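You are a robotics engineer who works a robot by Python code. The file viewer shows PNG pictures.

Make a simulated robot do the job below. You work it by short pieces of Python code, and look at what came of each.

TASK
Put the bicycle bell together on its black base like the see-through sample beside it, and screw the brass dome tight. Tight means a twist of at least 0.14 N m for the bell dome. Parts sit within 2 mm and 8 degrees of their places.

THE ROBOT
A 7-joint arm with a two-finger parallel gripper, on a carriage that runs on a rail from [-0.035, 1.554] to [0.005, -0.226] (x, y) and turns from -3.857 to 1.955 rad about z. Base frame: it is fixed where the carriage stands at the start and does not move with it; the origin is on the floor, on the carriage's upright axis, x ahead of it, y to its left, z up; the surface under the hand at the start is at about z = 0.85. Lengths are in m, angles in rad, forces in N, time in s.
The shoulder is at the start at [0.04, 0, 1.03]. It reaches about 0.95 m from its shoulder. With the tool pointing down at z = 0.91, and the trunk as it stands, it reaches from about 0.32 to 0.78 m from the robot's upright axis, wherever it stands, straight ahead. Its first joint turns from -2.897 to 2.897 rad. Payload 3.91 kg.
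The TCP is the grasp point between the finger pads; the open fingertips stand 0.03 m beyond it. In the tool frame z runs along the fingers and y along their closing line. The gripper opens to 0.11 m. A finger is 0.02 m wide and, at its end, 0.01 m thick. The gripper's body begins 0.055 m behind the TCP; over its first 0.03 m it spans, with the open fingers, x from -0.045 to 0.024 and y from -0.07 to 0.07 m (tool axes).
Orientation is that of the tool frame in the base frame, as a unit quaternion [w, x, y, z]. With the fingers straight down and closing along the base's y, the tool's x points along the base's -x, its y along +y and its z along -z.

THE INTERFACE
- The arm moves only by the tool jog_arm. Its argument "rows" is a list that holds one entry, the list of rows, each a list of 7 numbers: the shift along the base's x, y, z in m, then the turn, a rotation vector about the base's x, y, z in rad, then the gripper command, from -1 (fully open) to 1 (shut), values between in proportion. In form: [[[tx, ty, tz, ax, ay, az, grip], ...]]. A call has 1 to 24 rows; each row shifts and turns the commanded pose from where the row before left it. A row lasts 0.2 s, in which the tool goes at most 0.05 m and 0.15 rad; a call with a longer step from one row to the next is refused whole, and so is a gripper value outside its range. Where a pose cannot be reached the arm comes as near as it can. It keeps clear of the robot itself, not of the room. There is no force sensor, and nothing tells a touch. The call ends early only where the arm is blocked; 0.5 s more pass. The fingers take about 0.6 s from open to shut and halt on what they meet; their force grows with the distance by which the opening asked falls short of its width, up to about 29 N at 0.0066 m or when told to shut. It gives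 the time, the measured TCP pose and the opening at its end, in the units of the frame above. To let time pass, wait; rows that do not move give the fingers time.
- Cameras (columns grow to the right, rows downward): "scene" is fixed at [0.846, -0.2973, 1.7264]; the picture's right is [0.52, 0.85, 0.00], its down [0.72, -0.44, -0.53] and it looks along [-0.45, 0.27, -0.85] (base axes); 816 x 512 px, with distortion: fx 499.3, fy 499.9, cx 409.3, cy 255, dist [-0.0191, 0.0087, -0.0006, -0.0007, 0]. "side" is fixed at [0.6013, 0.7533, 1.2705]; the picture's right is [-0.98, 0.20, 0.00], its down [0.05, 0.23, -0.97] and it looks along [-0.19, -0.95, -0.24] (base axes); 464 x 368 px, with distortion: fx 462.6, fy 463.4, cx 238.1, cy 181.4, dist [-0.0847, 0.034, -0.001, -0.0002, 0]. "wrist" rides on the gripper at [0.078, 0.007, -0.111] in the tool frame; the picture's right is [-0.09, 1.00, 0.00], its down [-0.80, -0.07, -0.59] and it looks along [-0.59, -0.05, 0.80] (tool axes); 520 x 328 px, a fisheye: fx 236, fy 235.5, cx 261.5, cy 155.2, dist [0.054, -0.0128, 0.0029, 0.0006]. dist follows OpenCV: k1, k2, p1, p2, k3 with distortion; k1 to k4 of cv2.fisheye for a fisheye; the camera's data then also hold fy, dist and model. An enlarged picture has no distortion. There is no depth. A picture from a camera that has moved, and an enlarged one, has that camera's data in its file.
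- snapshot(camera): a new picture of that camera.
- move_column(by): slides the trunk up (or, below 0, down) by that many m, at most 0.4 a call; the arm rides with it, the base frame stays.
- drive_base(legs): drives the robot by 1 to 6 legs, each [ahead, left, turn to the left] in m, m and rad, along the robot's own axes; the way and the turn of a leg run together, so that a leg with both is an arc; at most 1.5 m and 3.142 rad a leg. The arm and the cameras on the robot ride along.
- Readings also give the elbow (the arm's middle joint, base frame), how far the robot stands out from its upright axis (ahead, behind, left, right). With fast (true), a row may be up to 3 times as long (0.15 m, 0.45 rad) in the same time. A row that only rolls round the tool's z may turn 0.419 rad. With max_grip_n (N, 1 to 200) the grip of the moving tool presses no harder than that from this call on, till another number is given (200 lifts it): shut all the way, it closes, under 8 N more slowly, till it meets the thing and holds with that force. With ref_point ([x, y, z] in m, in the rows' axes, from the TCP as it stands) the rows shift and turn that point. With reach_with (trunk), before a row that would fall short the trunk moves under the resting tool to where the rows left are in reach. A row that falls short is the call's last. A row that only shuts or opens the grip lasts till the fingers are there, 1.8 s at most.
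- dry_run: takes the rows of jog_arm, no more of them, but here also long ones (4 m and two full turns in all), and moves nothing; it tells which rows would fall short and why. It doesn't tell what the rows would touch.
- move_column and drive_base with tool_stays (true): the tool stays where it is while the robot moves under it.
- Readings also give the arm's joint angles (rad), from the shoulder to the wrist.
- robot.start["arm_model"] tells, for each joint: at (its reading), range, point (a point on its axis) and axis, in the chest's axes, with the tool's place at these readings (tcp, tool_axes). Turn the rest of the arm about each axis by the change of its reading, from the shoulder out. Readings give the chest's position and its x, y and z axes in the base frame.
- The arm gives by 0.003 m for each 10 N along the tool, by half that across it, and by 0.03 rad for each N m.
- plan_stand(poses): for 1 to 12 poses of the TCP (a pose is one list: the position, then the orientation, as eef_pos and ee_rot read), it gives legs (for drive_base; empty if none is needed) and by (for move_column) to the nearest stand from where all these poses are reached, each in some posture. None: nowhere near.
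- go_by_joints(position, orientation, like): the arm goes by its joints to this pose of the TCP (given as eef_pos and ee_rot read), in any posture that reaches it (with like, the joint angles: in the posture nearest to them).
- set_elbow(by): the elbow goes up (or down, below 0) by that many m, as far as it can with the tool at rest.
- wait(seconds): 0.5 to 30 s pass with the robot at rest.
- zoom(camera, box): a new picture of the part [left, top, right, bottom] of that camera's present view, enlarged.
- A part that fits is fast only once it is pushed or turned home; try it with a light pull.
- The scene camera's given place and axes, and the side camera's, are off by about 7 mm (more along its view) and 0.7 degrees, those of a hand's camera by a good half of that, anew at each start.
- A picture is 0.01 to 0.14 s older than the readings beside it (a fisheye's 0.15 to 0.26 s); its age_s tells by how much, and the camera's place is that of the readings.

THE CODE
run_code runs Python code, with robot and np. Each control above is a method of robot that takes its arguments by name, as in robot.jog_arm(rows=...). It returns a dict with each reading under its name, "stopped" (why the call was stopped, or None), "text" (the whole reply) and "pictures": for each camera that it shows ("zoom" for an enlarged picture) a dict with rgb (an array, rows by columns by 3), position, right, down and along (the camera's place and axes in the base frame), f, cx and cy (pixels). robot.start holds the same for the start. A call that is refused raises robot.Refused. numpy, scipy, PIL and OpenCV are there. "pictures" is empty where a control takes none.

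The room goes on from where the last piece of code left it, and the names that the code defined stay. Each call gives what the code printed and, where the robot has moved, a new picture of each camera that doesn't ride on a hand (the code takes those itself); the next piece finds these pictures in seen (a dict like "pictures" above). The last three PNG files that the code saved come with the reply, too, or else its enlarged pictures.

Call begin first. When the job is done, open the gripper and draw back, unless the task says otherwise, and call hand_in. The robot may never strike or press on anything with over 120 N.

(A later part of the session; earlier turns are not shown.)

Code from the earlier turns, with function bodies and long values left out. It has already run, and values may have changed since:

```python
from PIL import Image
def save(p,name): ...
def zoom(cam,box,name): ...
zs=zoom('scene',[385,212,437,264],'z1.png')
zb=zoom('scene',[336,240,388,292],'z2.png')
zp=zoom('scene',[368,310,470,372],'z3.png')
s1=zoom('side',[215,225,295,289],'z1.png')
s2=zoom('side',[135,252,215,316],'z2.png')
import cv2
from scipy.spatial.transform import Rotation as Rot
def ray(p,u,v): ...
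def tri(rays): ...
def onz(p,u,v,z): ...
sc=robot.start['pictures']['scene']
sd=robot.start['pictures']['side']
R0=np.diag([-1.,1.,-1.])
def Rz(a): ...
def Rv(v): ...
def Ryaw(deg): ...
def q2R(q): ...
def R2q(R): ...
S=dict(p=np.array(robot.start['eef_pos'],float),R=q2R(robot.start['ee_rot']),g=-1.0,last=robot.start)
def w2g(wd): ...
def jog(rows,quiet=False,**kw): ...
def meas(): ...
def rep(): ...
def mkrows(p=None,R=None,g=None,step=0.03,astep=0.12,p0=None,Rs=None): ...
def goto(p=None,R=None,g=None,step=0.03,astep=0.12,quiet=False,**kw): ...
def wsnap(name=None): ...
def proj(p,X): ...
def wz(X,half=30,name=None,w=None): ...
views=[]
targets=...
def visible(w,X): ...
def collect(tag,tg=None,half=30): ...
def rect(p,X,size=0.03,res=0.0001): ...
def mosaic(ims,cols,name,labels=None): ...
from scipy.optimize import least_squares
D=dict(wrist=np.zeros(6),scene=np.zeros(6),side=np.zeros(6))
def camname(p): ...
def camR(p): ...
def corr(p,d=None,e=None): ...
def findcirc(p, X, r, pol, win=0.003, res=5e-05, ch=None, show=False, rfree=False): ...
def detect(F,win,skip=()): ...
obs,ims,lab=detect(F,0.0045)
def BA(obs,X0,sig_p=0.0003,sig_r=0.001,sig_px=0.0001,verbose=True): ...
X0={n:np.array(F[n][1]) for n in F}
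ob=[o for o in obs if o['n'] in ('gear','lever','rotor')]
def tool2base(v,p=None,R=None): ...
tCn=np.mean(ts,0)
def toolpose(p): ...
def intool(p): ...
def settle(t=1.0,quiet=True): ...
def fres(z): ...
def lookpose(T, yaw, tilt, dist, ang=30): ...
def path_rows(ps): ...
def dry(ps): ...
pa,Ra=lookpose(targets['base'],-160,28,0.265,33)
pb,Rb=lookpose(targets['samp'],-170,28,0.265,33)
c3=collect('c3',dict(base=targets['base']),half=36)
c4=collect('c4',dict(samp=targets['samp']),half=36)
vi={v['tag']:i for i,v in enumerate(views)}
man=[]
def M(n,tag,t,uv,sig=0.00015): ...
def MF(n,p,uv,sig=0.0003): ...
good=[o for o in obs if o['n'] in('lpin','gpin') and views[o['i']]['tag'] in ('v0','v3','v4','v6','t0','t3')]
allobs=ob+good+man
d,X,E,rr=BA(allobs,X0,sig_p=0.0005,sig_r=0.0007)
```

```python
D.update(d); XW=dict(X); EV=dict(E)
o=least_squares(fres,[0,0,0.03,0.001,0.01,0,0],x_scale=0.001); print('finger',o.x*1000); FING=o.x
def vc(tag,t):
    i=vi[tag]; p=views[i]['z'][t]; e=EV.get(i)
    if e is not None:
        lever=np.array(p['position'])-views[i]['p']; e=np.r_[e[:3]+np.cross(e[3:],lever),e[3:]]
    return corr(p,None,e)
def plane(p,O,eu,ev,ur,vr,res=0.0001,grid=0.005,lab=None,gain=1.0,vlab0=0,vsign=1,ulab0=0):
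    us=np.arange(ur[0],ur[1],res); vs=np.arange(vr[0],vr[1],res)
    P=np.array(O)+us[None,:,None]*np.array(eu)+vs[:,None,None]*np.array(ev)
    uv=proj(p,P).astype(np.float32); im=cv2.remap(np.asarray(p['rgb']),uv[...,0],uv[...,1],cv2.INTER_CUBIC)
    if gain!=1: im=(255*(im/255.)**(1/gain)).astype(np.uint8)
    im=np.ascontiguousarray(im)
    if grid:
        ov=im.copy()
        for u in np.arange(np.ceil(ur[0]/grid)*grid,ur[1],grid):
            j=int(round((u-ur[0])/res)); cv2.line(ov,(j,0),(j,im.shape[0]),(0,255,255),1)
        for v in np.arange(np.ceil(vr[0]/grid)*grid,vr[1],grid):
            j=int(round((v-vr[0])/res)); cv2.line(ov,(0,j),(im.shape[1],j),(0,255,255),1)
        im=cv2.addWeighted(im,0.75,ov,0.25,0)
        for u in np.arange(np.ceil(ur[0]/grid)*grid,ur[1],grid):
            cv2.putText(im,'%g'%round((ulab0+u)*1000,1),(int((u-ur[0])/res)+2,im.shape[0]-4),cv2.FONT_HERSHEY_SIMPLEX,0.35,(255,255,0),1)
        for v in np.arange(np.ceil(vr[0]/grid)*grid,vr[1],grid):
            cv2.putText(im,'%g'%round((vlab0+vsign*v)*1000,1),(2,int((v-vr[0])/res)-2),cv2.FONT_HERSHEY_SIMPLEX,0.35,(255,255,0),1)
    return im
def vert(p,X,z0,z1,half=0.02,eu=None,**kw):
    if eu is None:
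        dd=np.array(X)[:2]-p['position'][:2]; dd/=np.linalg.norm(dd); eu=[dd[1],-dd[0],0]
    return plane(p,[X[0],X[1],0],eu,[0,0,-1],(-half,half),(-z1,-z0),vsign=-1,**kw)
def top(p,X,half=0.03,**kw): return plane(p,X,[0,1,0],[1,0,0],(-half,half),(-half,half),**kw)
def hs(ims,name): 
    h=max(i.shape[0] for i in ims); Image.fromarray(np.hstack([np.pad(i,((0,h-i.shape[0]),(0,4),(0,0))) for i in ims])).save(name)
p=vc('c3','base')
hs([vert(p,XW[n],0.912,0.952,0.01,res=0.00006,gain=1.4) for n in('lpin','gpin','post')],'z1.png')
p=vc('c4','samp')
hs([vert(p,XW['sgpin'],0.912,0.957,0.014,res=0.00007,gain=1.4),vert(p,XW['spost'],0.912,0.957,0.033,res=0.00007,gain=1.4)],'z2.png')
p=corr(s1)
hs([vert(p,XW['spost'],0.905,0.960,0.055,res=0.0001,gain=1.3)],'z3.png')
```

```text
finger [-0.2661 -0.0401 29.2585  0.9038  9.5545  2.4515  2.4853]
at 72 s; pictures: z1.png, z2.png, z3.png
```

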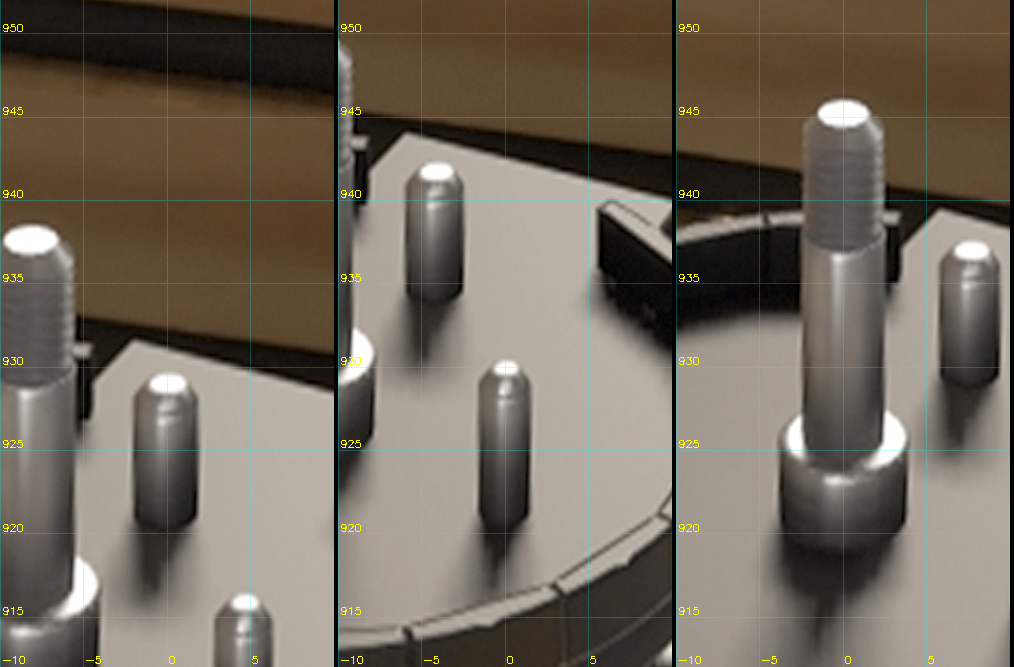

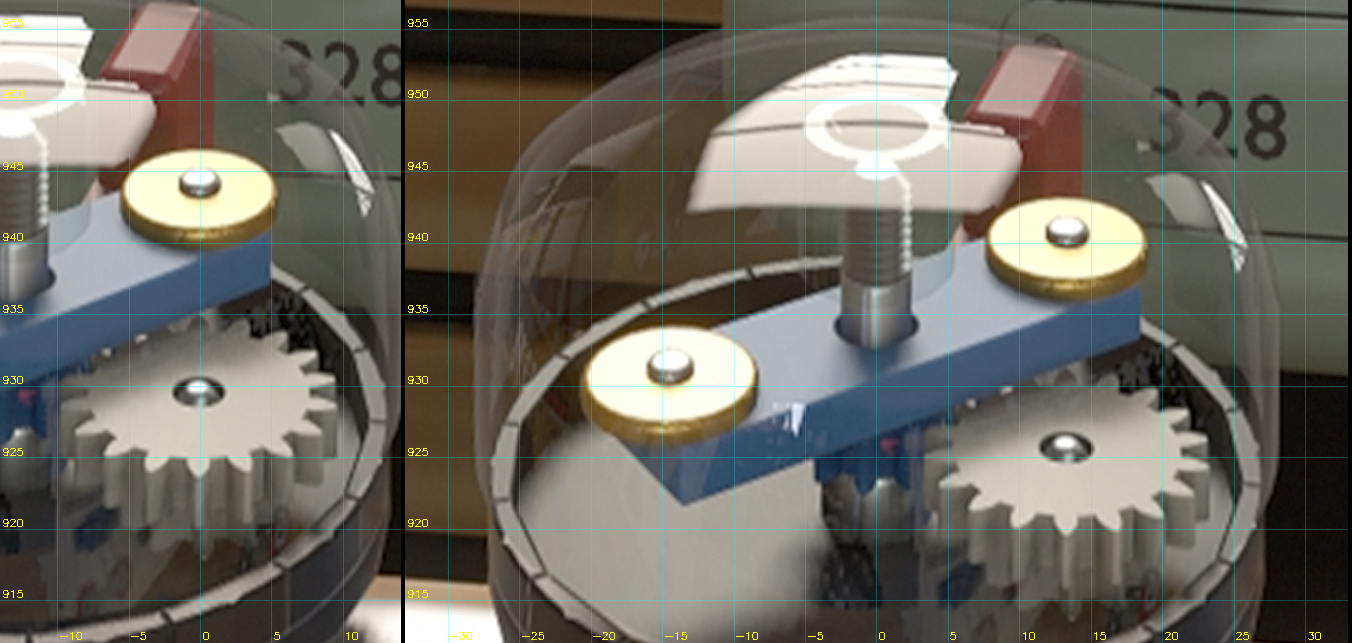

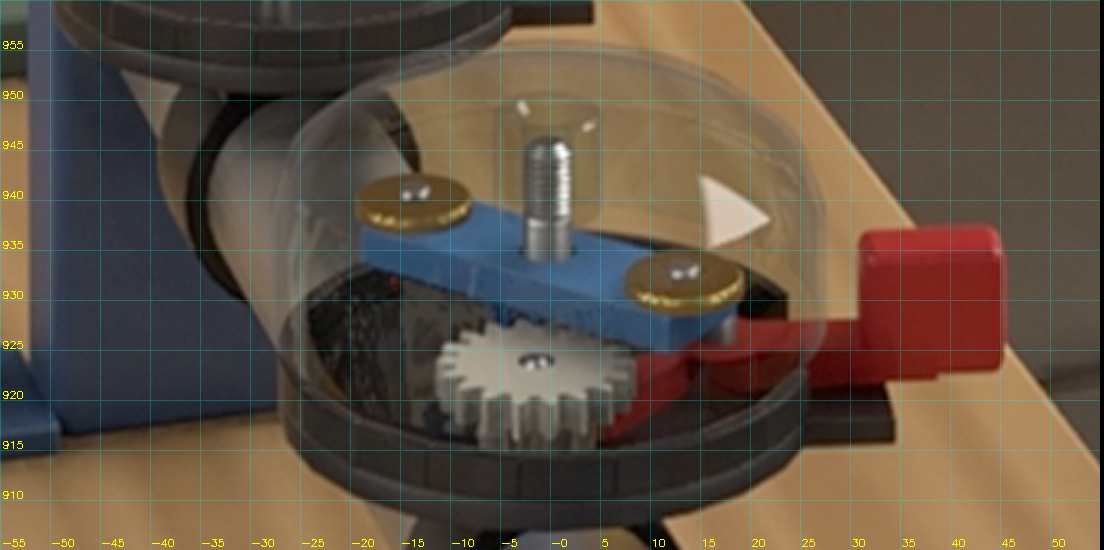

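```python
TIP=0.0297
goto([0.58,-0.16,1.0]); goto([0.60,-0.16,0.965]); settle(0.5)
c5=collect('c5',dict(lever=XW['lever']+[-0.004,0.007,0]),half=42); save(c5['z']['lever'],'z1.png')
def locate(tag,t,feats,win=0.002):
    # translation-only (xy) pose fix of one view from known circles
    i=vi[tag]=[k for k,v in enumerate(views) if v['tag']==tag][-1]
    p=corr(views[i]['z'][t]); ds=[]
    for X_,r,pol in feats:
        P,s,_,_=findcirc(p,X_,r,pol,win); ds.append(X_-P)
    EV[i]=np.r_[np.mean(ds,0),0,0,0]; print(tag,np.round(np.array(ds)*1000,2))
locate('c5','lever',[(XW['lever'],0.00222,1)])
hs([top(vc('c5','lever'),XW['lever'],0.03,res=0.0001),top(vc('c5','lever'),XW['lever']+[0,0,0.010],0.03,res=0.0001)],'z2.png')
hs([top(vc('c2','samp'),[*XW['slpin'][:2],0.9251],0.03,res=0.0001,gain=1.3),top(vc('v8','samp'),[*XW['slpin'][:2],0.9251],0.03,res=0.0001,gain=1.3)],'z3.png')
```

```text
t 73.5 pos [ 0.5811 -0.1609  1.001 ] err mm [ 1.1 -0.9  1. ] rot err mrad [2. 2. 4.] w 0.1101 q [-0.003, 0.574, -0.424, 1.506, 0.251, 1.119, -0.476]
t 74.4 pos [ 0.5999 -0.1608  0.9649] err mm [-0.1 -0.8 -0.1] rot err mrad [2. 2. 4.] w 0.1101 q [0.014, 0.658, -0.401, 1.47, 0.276, 1.073, -0.476]
c5 ['lever']
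c5 [[-0.3   0.21  0.  ]]
at 75 s; pictures: scene, side, z1.png, z2.png, z3.png
```

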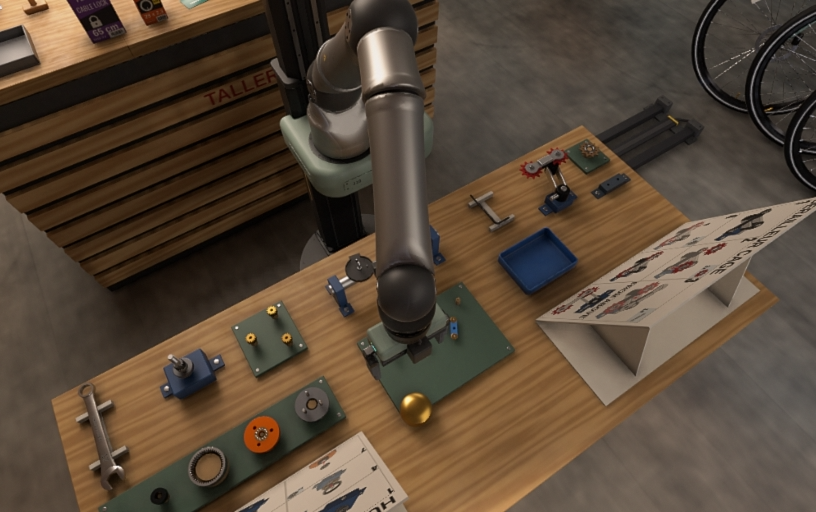

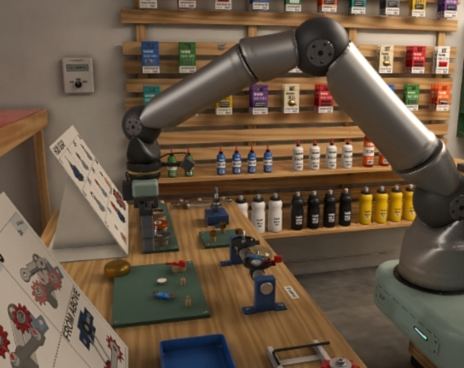

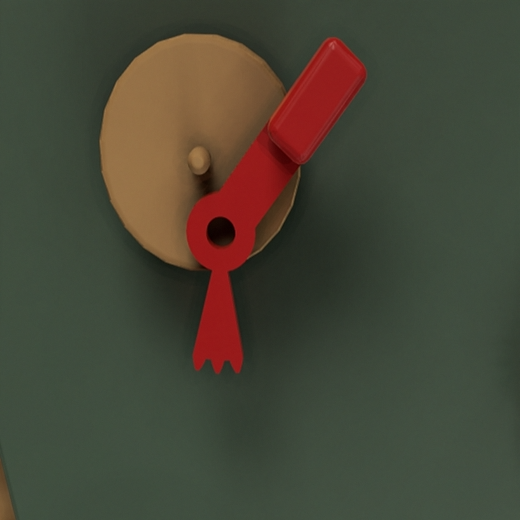

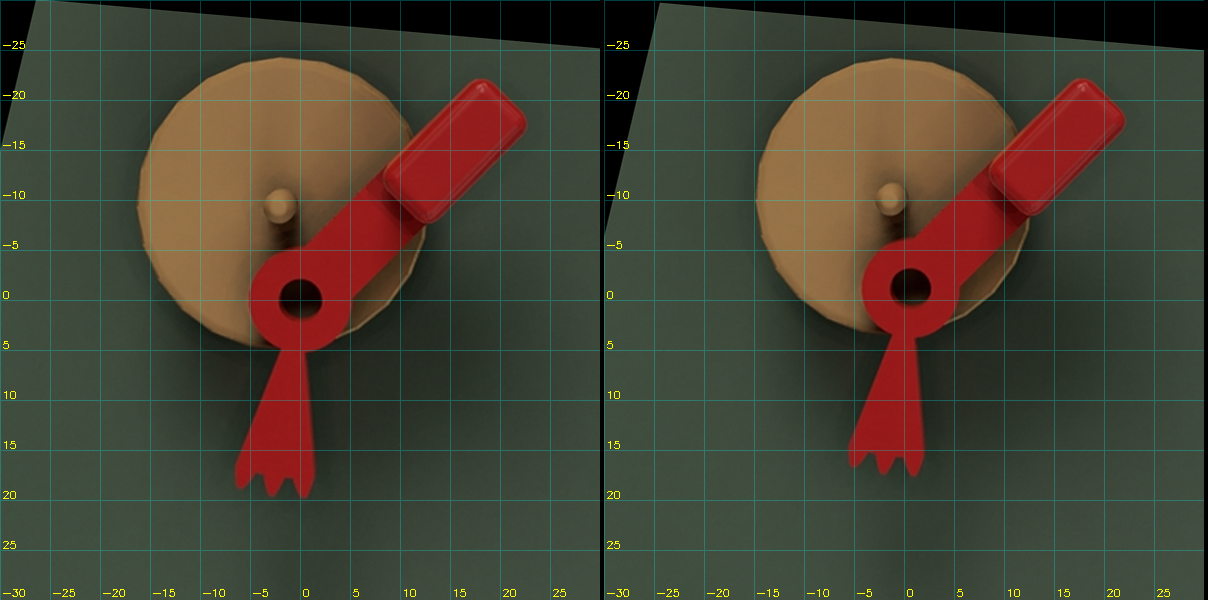

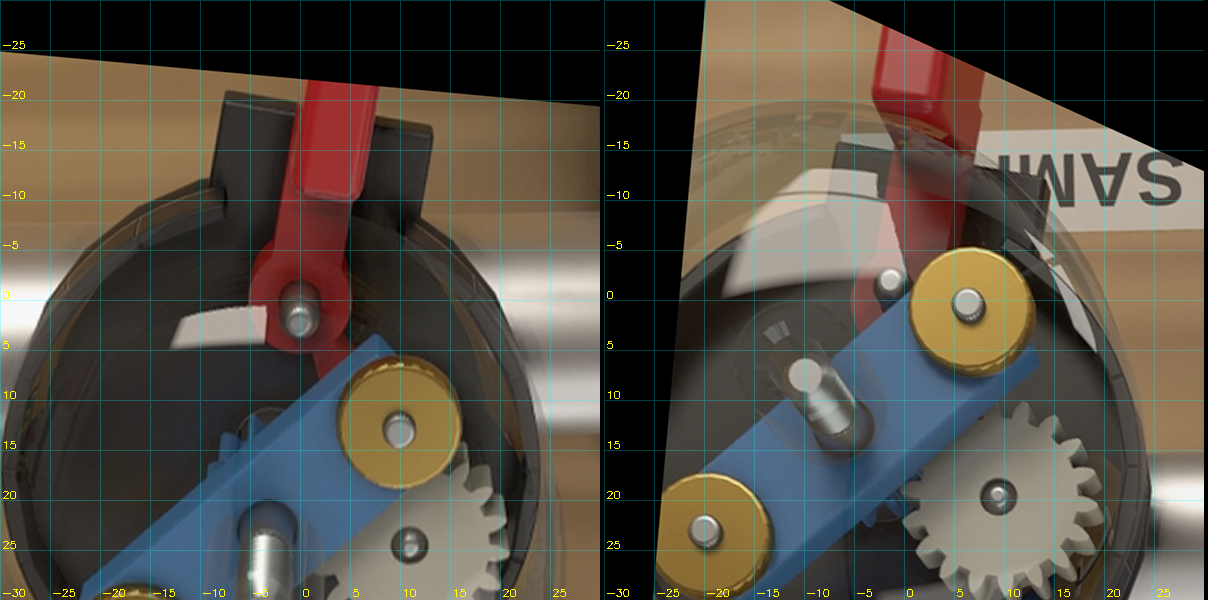

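```python
def dirv(deg): return np.array([np.cos(np.radians(deg)),np.sin(np.radians(deg)),0])
FT=np.array([-0.00027,-0.00004,TIP])
def tipgoto(P,R=None,g=None,**kw):
    R=S['R'] if R is None else R
    return goto(np.array(P)-R@FT,R,g,**kw)
def tipest(p,e=np.zeros(3)):
    pt,Rt=toolpose(p); return pt+Rt@FT+e,Rt
def yawof(R): 
    v=R@np.array([-1,0,0.]); return np.degrees(np.arctan2(v[1],v[0]))
def tiltof(R): return np.round(np.degrees((R@np.array([0,0,1.]))[:2]),2)
blk=XW['lever']+dirv(134.8)*0.0216
tipgoto([blk[0],blk[1],0.94],Ryaw(-45.2),w2g(0.024)); tipgoto([blk[0],blk[1],0.896],step=0.015); settle(0.5)
w=wsnap('w.png'); p=wz(XW['lever']+dirv(135)*0.01,30,'z1.png',w); pc=corr(p)
P,s,_,vis=findcirc(pc,XW['lever'],0.00222,1,0.002); e=XW['lever']-P; t,Rt=tipest(p,e)
print('e',e*1000,s,'tip',t*1000,'blk',blk*1000,yawof(Rt),tiltof(Rt))
```

```text
t 76.8 pos [ 0.533  -0.1507  0.9687] err mm [ 0.85  0.67 -1.  ] rot err mrad [ 0.  -0.  -1.5] w 0.0236 q [-0.152, 0.522, -0.595, 1.742, 0.344, 0.984, 0.213]
t 77.8 pos [ 0.5335 -0.1511  0.9255] err mm [ 1.35  0.27 -0.2 ] rot err mrad [ 0.  -0.   0.4] w 0.0236 q [-0.122, 0.585, -0.559, 1.777, 0.387, 0.892, 0.178]
e [-0.7905 -0.7781  0.    ] 0.8174157395887712 tip [ 532.1611 -152.0415  896.2499] blk [ 532.3139 -151.5943  879.4532] -45.17135772255234 [-0.01  0.  ]
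at 78 s; pictures: scene, side, w.png, z1.png
```

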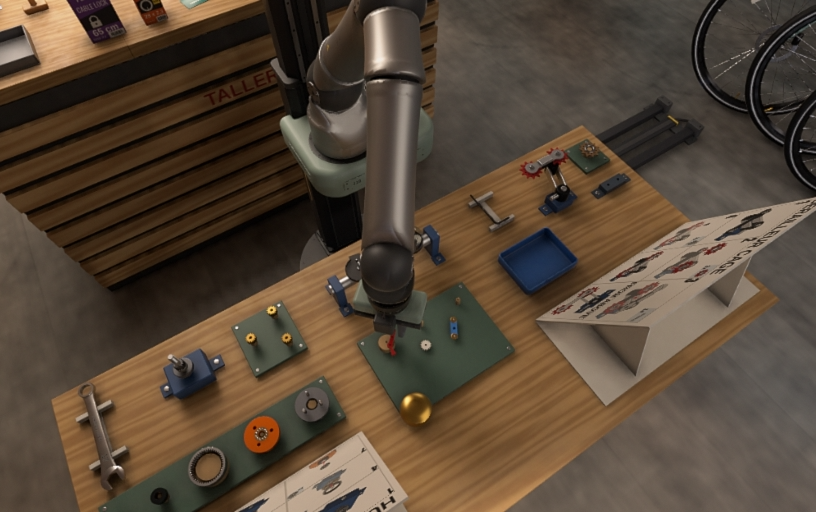

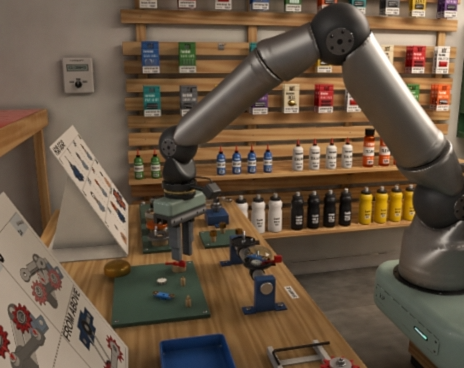

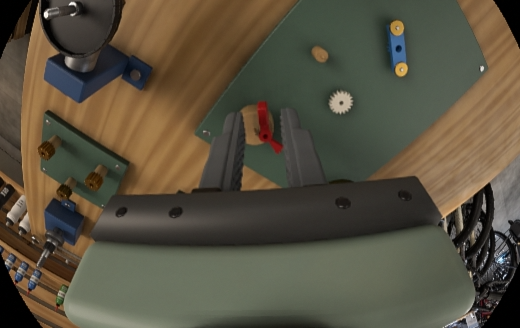

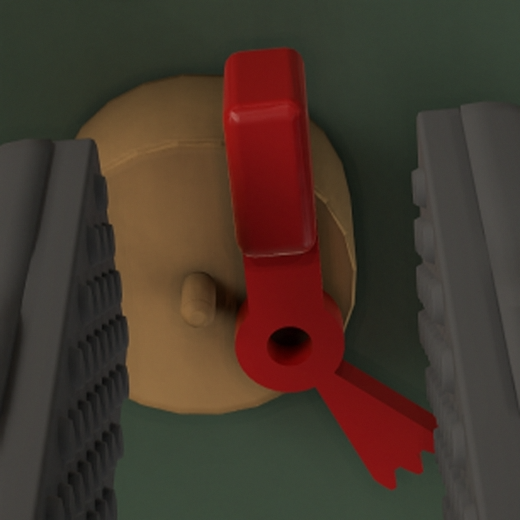

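```python
def nudge(dp,drot=(0,0,0),g=None,n=1,quiet=True,**kw):
    g=S['g'] if g is None else g
    return jog([list(np.array(dp,float)/n)+list(np.array(drot,float)/n)+[g]]*n,quiet=quiet,**kw)
def fzoom(cam,X,half,name=None):
    base=corr(sc if cam=='scene' else sd); u,v=proj(base,X)
    W,H=(816,512) if cam=='scene' else (464,368)
    hw=half*W/H
    r=robot.zoom(camera=cam,box=[int(round(u-hw)),int(round(v-half)),int(round(u+hw)),int(round(v+half))]); p=r['pictures']['zoom']
    if name: save(p,name)
    return corr(p)
nudge([0.0002,0.0004,-0.0157],n=3); settle(0.5)
w=wsnap(); p=wz(XW['lever']+dirv(135)*0.01,30,'z1.png',w); pc=corr(p)
P,s,_,vis=findcirc(pc,XW['lever'],0.00222,1,0.002); e=XW['lever']-P; t,Rt=tipest(p,e)
print('e',e*1000,s,'tip',t*1000,'blk',blk*1000,yawof(Rt),tiltof(Rt))
ps=fzoom('side',blk,28); 
def drawpts(p,pts,name,closed=True,scale=1):
    im=np.ascontiguousarray(p['rgb']).copy()
    if scale!=1: im=cv2.resize(im,None,fx=scale,fy=scale,interpolation=cv2.INTER_CUBIC)
    for poly in pts:
        uv=(proj(p,np.array(poly))+0.5)*scale-0.5
        cv2.polylines(im,[np.round(uv*16).astype(np.int32)],closed,(0,255,0),1,cv2.LINE_AA,4)
    if name: Image.fromarray(im).save(name)
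    return im
def fingerpolys(t,Rt,wd):
    return [[t+Rt@np.array([sx*0.01,sy*(wd/2+k),0]) for sx,k in ((1,0.0009),(-1,0.0009),(-1,0.01),(1,0.01))] for sy in (1,-1)]
drawpts(ps,fingerpolys(t,Rt,S['last']['width']),'z2.png',scale=2);
```

```text
e [-0.5863 -0.27    0.    ] 0.907515518270567 tip [ 533.1737 -152.224   879.4134] blk [ 532.3139 -151.5943  879.4532] -45.143934475297876 [-0.06 -0.01]
at 80 s; pictures: scene, side, z1.png, z2.png
```

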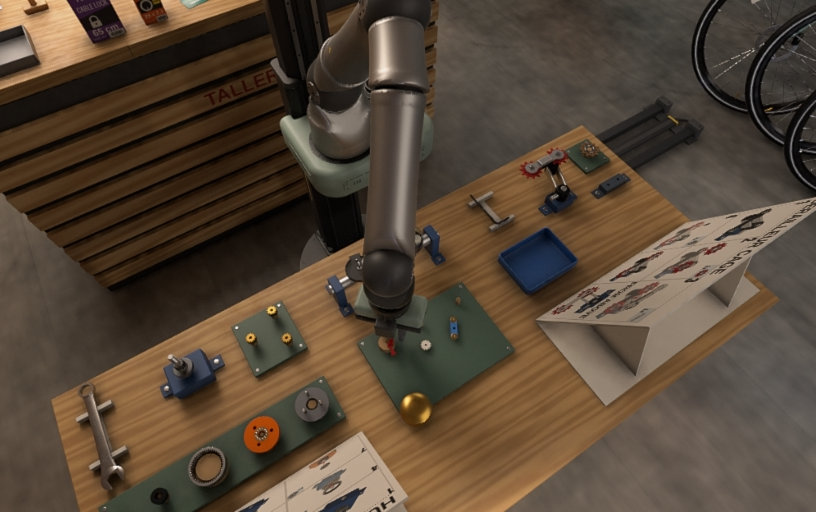

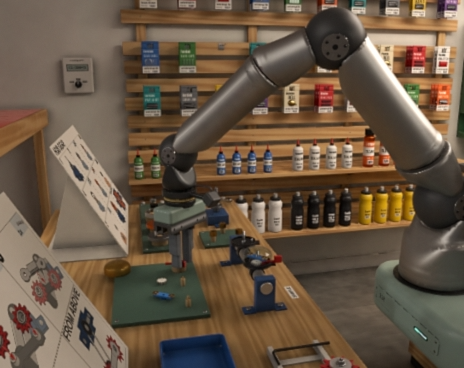

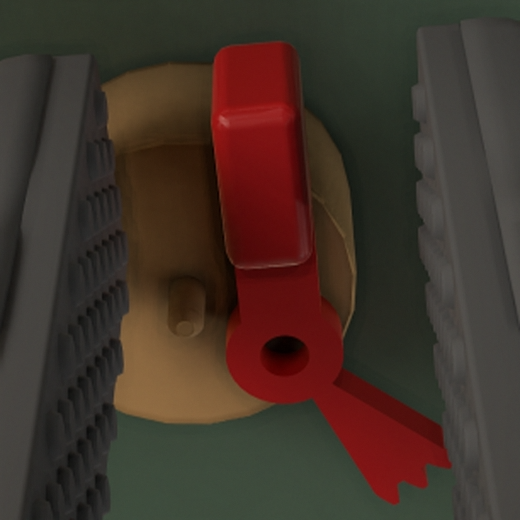

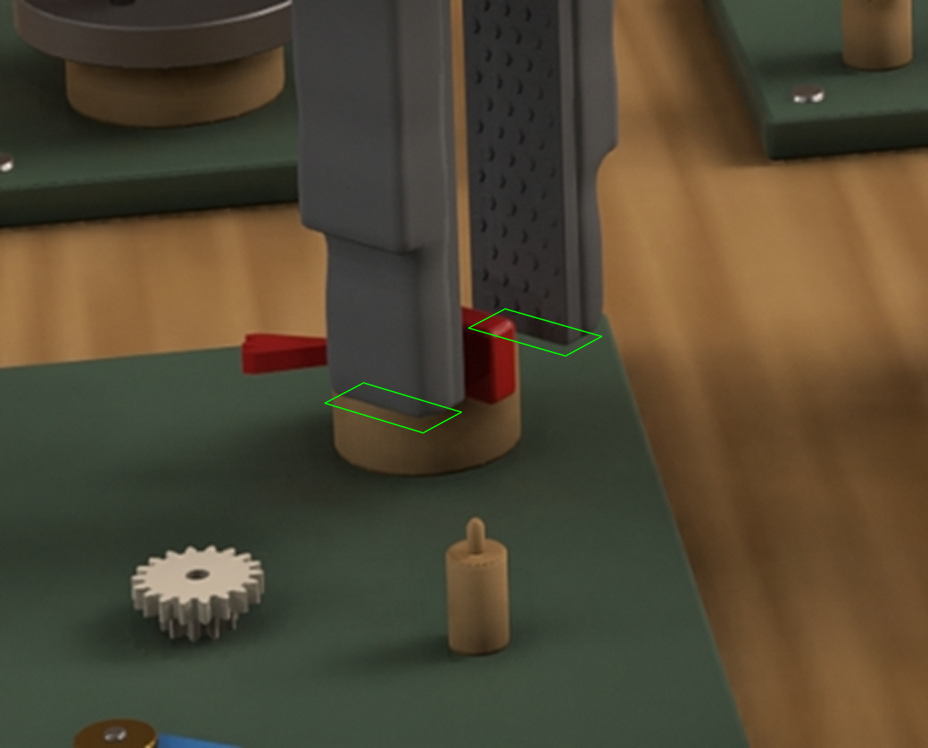

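```python
o=jog([[0,0,0,0,0,0,w2g(0.012)]]*2,quiet=True)
o=jog([[0,0,0,0,0,0,1]],max_grip_n=16); settle(0.5,False)
w=wsnap(); p=wz(XW['lever']+dirv(135)*0.01,30,'z1.png',w); pg0=p
P,s,_,vis=findcirc(corr(p),XW['lever'],0.00222,1,0.002); print((P-XW['lever'])*1000,s)
nudge([0,0,0.02],n=3); settle(0.5,False)
w=wsnap(); p=wz(XW['lever']+dirv(135)*0.01+[0,0,0.02],30,'z2.png',w); pg1=p
ps=fzoom('side',blk+[0,0,0.015],28,'z3.png')
```

```text
t 81.4 pos [ 0.5332 -0.1502  0.9081] err mm [ 0.85  0.77 -1.9 ] rot err mrad [ 0.  -0.   0.4] w 0.0063 q [-0.129, 0.616, -0.569, 1.787, 0.422, 0.864, 0.152]
t 81.9 pos [ 0.5332 -0.1502  0.9081] err mm [ 0.85  0.77 -1.9 ] rot err mrad [ 0.  -0.   0.4] w 0.0063 q [-0.129, 0.616, -0.569, 1.787, 0.422, 0.864, 0.152]
[0.677  0.4146 0.    ] 0.6994210262837088
t 83.5 pos [ 0.5336 -0.1516  0.9291] err mm [ 1.25 -0.63 -0.9 ] rot err mrad [ 0.  -0.   0.4] w 0.0063 q [-0.141, 0.585, -0.585, 1.773, 0.398, 0.906, 0.169]
at 83 s; pictures: scene, side, z1.png, z2.png, z3.png
```

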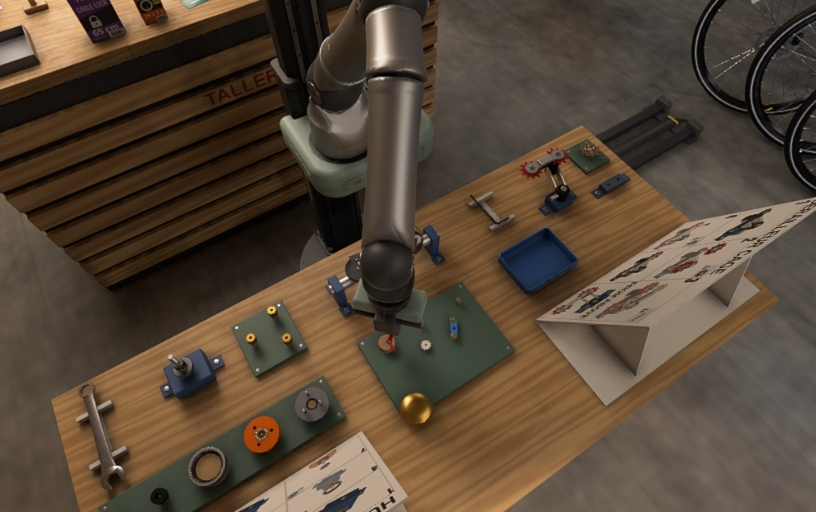

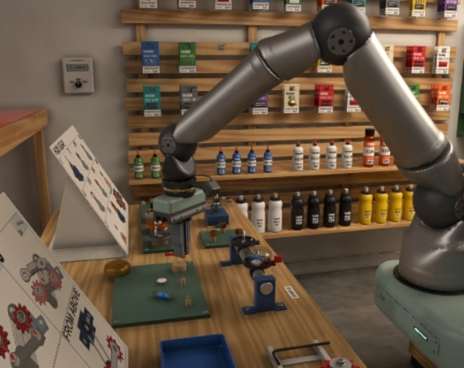

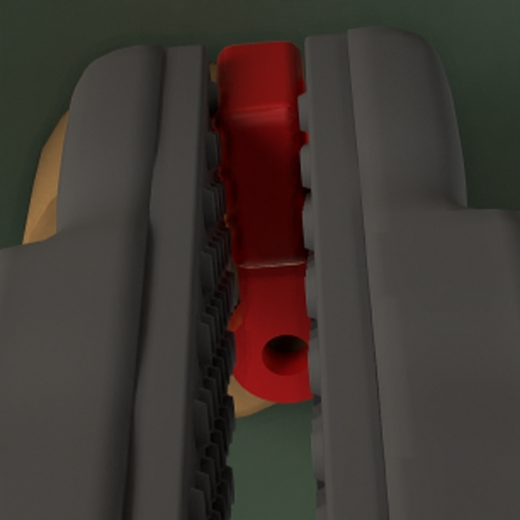

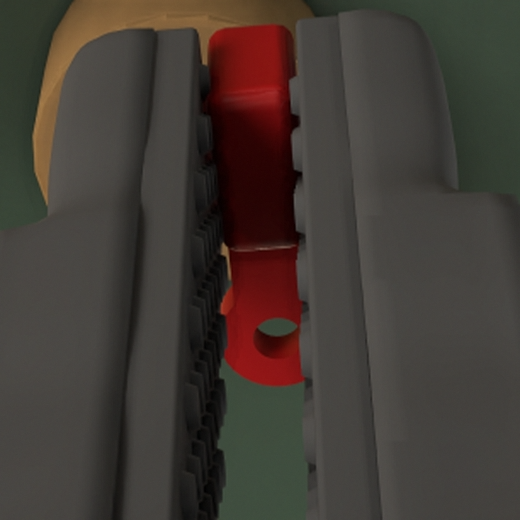

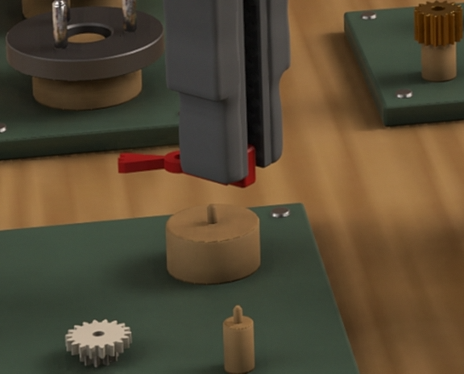

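```python
def tool_on_plane(p,uv,zt):
    q=intool(p); return onz(q,uv[0],uv[1],zt)
def findcirc_tool(p,Xt,r,pol,win=0.002,**kw):
    return findcirc(intool(p),np.array(Xt),r,pol,win,**kw)
Ht,s,_,vis=findcirc_tool(pg1,[-0.0216,0,TIP+0.0012],0.00222,1); print(Ht*1000,s)
Ht0,s,_,_=findcirc_tool(pg0,[-0.0216,0,TIP+0.0012],0.00222,1); print(Ht0*1000,s)
def partgoto(Xt,P,R=None,**kw):
    R=S['R'] if R is None else R
    return goto(np.array(P)-R@np.array(Xt),R,**kw)
LP=XW['lpin']; Rl=Ryaw(-10.1)
goto(S['p']+[0,0,0.07],quiet=True)
partgoto(Ht,[LP[0],LP[1],0.970],Rl,quiet=True); partgoto(Ht,[LP[0],LP[1],0.941],Rl,step=0.01); settle(0.5)
w=wsnap(); p=wz(LP,30,'z1.png',w)
pa=fzoom('scene',LP,42,'z2.png'); pb=fzoom('side',LP,30,'z3.png')
```

```text
[-21.5314  -0.1038  30.9   ] 0.2529563696738406
[-21.6405  -0.13    30.9   ] 0.7369624009488153
t 87.1 pos [ 0.3657 -0.1403  0.9699] err mm [ 0.66 -0.3  -2.  ] rot err mrad [ 0. -0.  4.] w 0.0063 q [-0.154, 0.117, -0.592, 2.264, 0.093, 0.782, -0.328]
at 88 s; pictures: scene, side, z1.png, z2.png, z3.png
```

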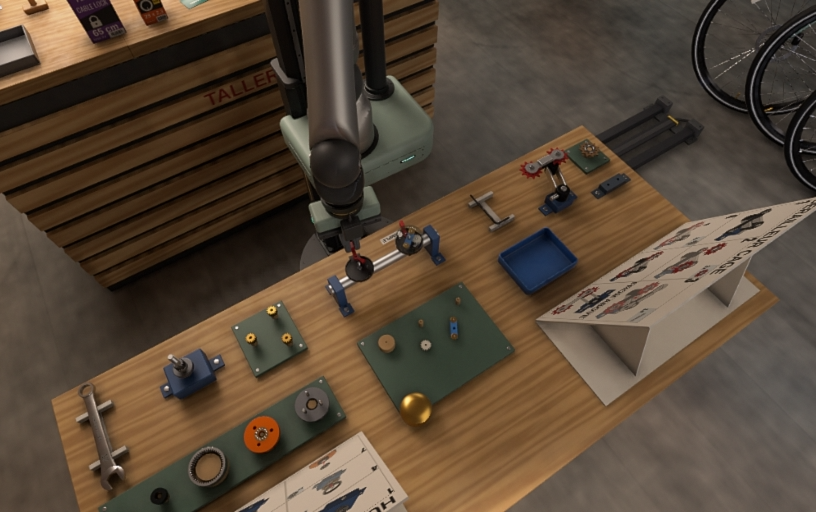

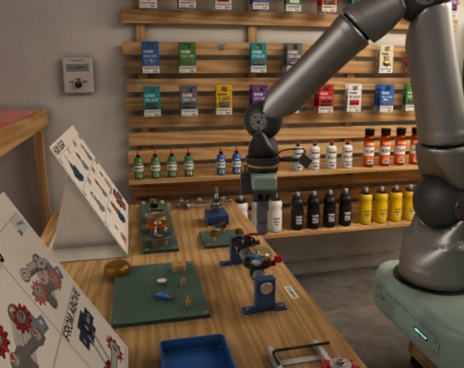

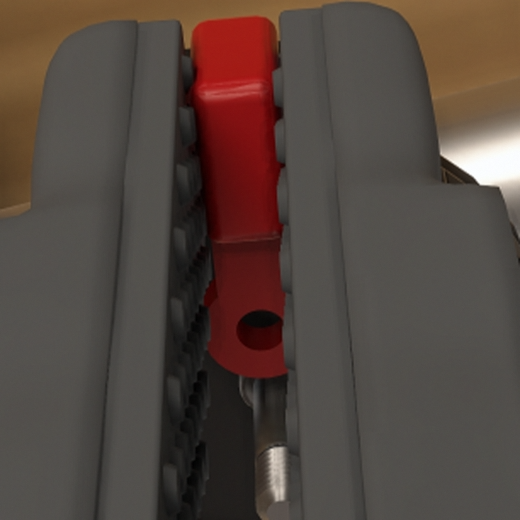

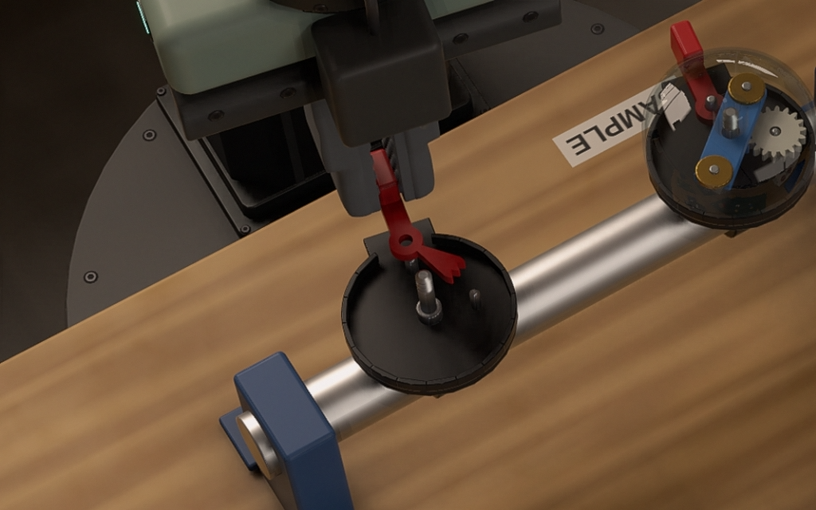

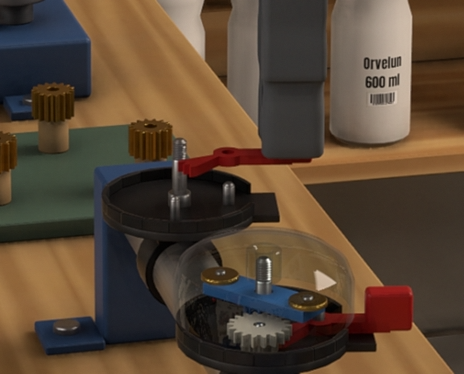

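```python
def tri_circ(cams,X0,r,pol,win=0.002,it=2,**kw):
    Xc=np.array(X0,float)
    for k in range(it):
        rays=[];vis=[];ss=[]
        for c in cams:
            P,s,_,v=findcirc(c,Xc,r,pol,win if k==0 else 0.001,**kw); o=np.array(c['position']); rays.append((o,(P-o)/np.linalg.norm(P-o))); vis.append(v); ss.append(round(s,2))
        Xc,err=tri(rays)
    return Xc,err,ss,vis
def marks(p,Xc,pts,half=0.012,scale=None,size=420,gain=1.3):
    # crop about Xc, enlarged, with crosses at pts
    c=proj(p,Xc); dist=np.linalg.norm(np.array(Xc)-p['position']); k=size/(2*half/dist*p['f'])
    A=np.array([[k,0,size/2-k*c[0]],[0,k,size/2-k*c[1]]]); im=cv2.warpAffine(np.asarray(p['rgb']),A,(size,size),flags=cv2.INTER_CUBIC)
    im=np.ascontiguousarray((255*(im/255.)**(1/gain)).astype(np.uint8))
    for P in pts:
        P=np.array(P)
        if P.ndim==1:
            u=np.round((proj(p,P)-c)*k+size/2).astype(int); cv2.drawMarker(im,(int(u[0]),int(u[1])),(0,255,0),cv2.MARKER_CROSS,9,1)
        else:
            u=(proj(p,P)-c)*k+size/2; cv2.polylines(im,[np.round(u*16).astype(np.int32)],True,(0,255,0),1,cv2.LINE_AA,4)
    return im
def circ(X,r,n=40): 
    th=np.linspace(0,2*np.pi,n,endpoint=False); return np.array(X)+r*np.c_[np.cos(th),np.sin(th),0*th]
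Hh,err,ss,vis=tri_circ([pa,pb],[LP[0],LP[1],0.9405],0.00222,1); print((Hh-LP)*1000,err,ss)
pt,Rt=toolpose(p); print('by reading',(pt+Rt@Ht-LP)*1000,yawof(Rt),tiltof(Rt))
pts=[circ(Hh,0.00222),circ(Hh,0.005),LP,XW['gpin'],XW['post']]
hs([marks(c,LP+[0.008,0,0.006],pts,0.02,size=600) for c in (pa,pb)],'z1.png')
```

```text
[ 0.6492 -0.5373 11.7385] [0.0001, 0.0001] [np.float64(0.73), np.float64(0.58)]
by reading [ 0.3497 -1.1221 11.9389] -10.050915250026694 [0.14 0.06]
at 88 s; pictures: z1.png
```

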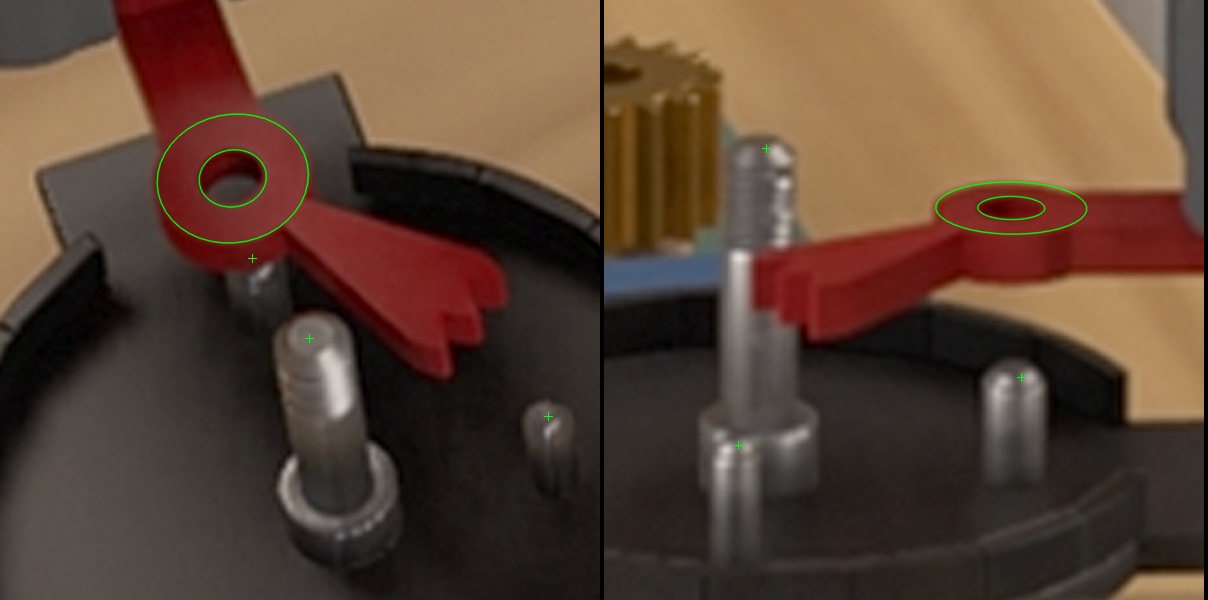

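```python
Dside0=D['side'].copy()
# shift predictions left by .37 mm and up by .40 mm at ~0.98 m
D['side']=Dside0+np.array([0.00037,0.00040,0,0,0,0])
def recorr(p):
    q=dict(p); base=corr(sc if abs(p['position'][2]-1.72)<0.05 else sd)
    for k in('position','right','down','along'): q[k]=base[k]
    return q
pb=recorr(pb)
Hh,err,ss,vis=tri_circ([pa,pb],[LP[0],LP[1],0.9405],0.00222,1); print((Hh-LP)*1000,err,ss)
def look2(X,r,pol,ref,half=0.02,extra=(),name='z1.png',**kw):
    settle(0.5)
    pa=fzoom('scene',X,42); pb=fzoom('side',X,30)
    H,err,ss,vis=tri_circ([pa,pb],X,r,pol,**kw); print('offset mm',np.round((H-ref)*1000,2),'z',round(H[2]*1000,2),err,ss)
    pts=[circ(H,r),LP,XW['gpin'],XW['post']]+[circ(H,e) for e in extra]
    hs([marks(c,(H+XW['post']-[0,0,0.015])/2,pts,half,size=600) for c in (pa,pb)],name)
    return H,pa,pb
dlt=LP+[0,0,0.0055]-Hh
nudge(dlt,n=3)
Hh,pa,pb=look2(LP+[0,0,0.0055],0.00222,1,LP,extra=(0.005,))
```

```text
[ 0.3353 -0.4356 11.2978] [0.0001, 0.0001] [np.float64(0.73), np.float64(0.58)]
offset mm [ 0.09 -0.47  5.91] z 934.94 [0.0, 0.0] [np.float64(0.75), np.float64(0.48)]
at 89 s; pictures: scene, side, z1.png
```

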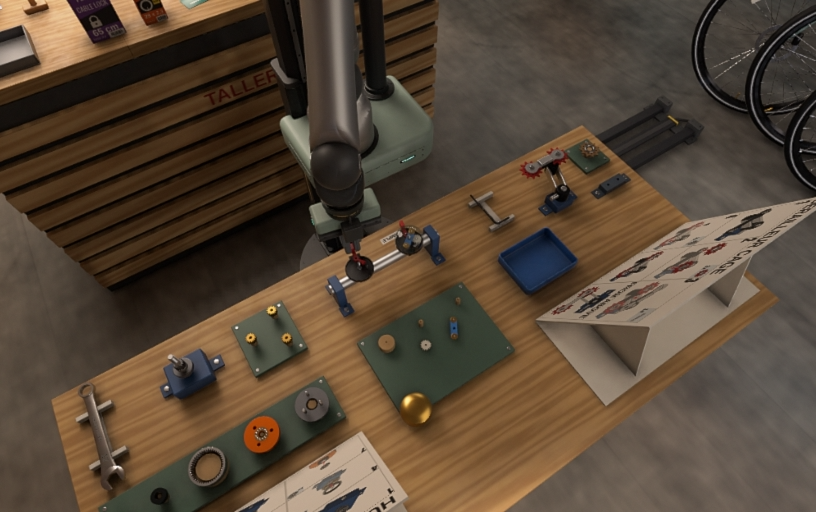

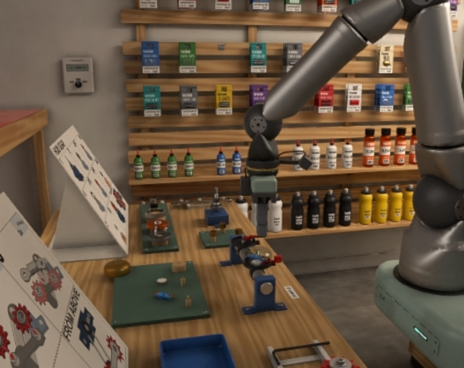

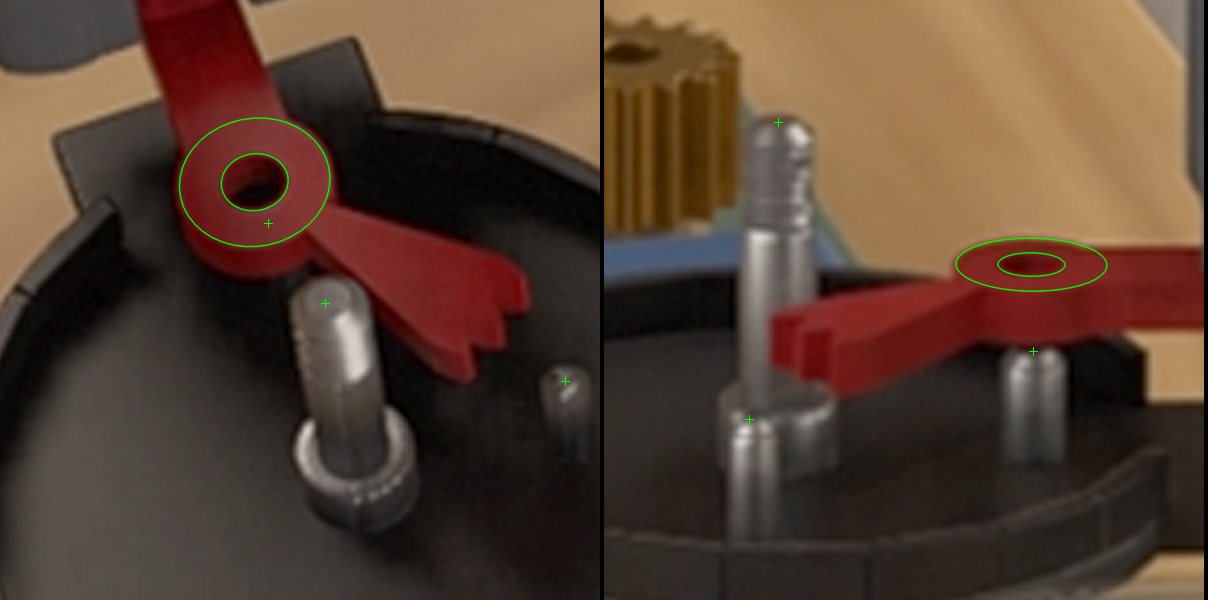

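```python
nudge([0,0.0004,-0.005],n=4)
Hh,pa,pb=look2(LP+[0,0,0.001],0.00222,1,LP,extra=(0.005,)); rep()
```

```text
offset mm [-0.09  0.17  1.16] z 930.2 [0.0001, 0.0001] [np.float64(0.37), np.float64(0.36)]
t 90.6 pos [ 0.3646 -0.1404  0.9597] err mm [-0.1  -1.24 -1.4 ] rot err mrad [ 0. -0.  2.] w 0.0063 q [-0.147, 0.138, -0.588, 2.278, 0.112, 0.752, -0.344]
at 91 s; pictures: scene, side, z1.png
```

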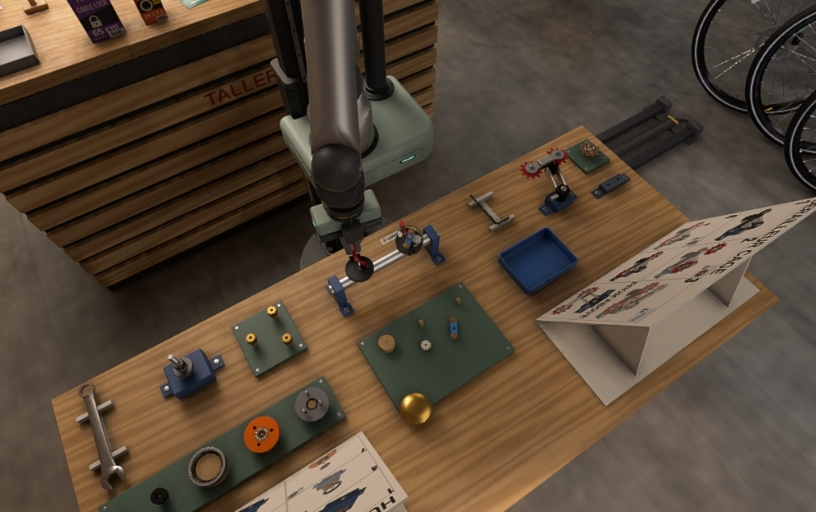

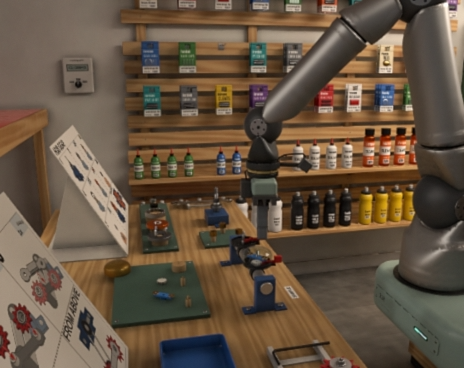

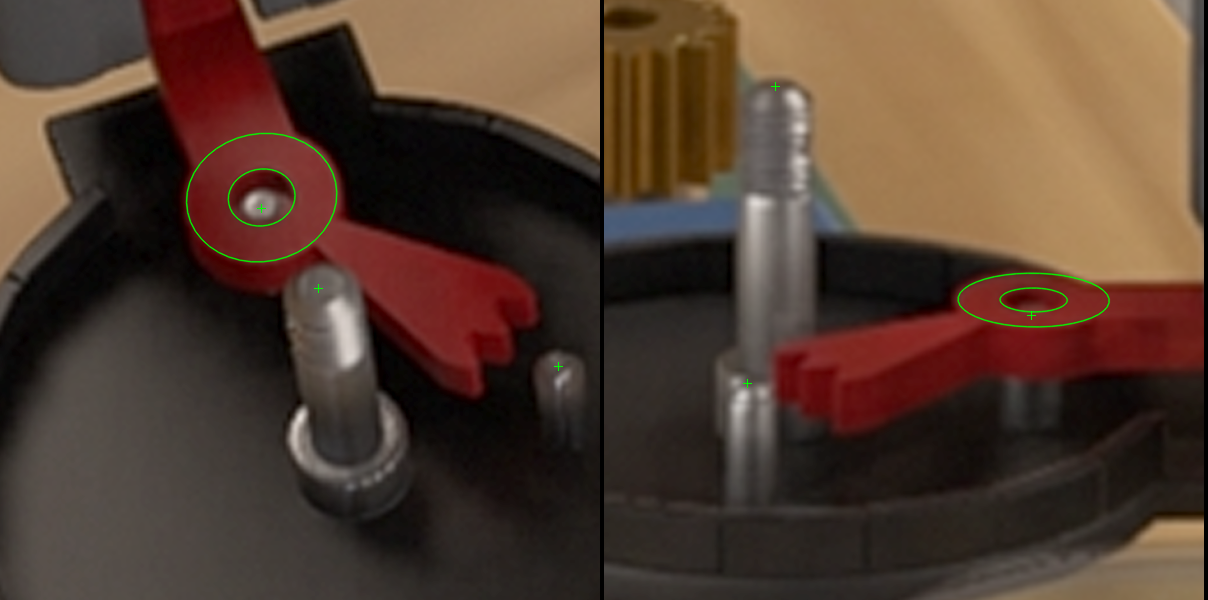

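```python
nudge([0,0,-0.005],n=4); settle(0.5,False)
pa=fzoom('scene',LP,42); pb=fzoom('side',LP,30)
H=np.array([LP[0],LP[1],0.9252]); pts=[circ(H,0.005),LP,XW['gpin'],XW['post']]
hs([marks(c,H,pts,0.025,size=600) for c in (pa,pb)],'z1.png')
p=wz(LP+[-0.008,0,0],30,'z2.png')
```

```text
t 92.2 pos [ 0.3648 -0.1402  0.956 ] err mm [ 0.1  -1.04 -0.1 ] rot err mrad [ 0. -0.  2.] w 0.0063 q [-0.143, 0.148, -0.585, 2.283, 0.12, 0.738, -0.353]
at 92 s; pictures: scene, side, z1.png, z2.png
```

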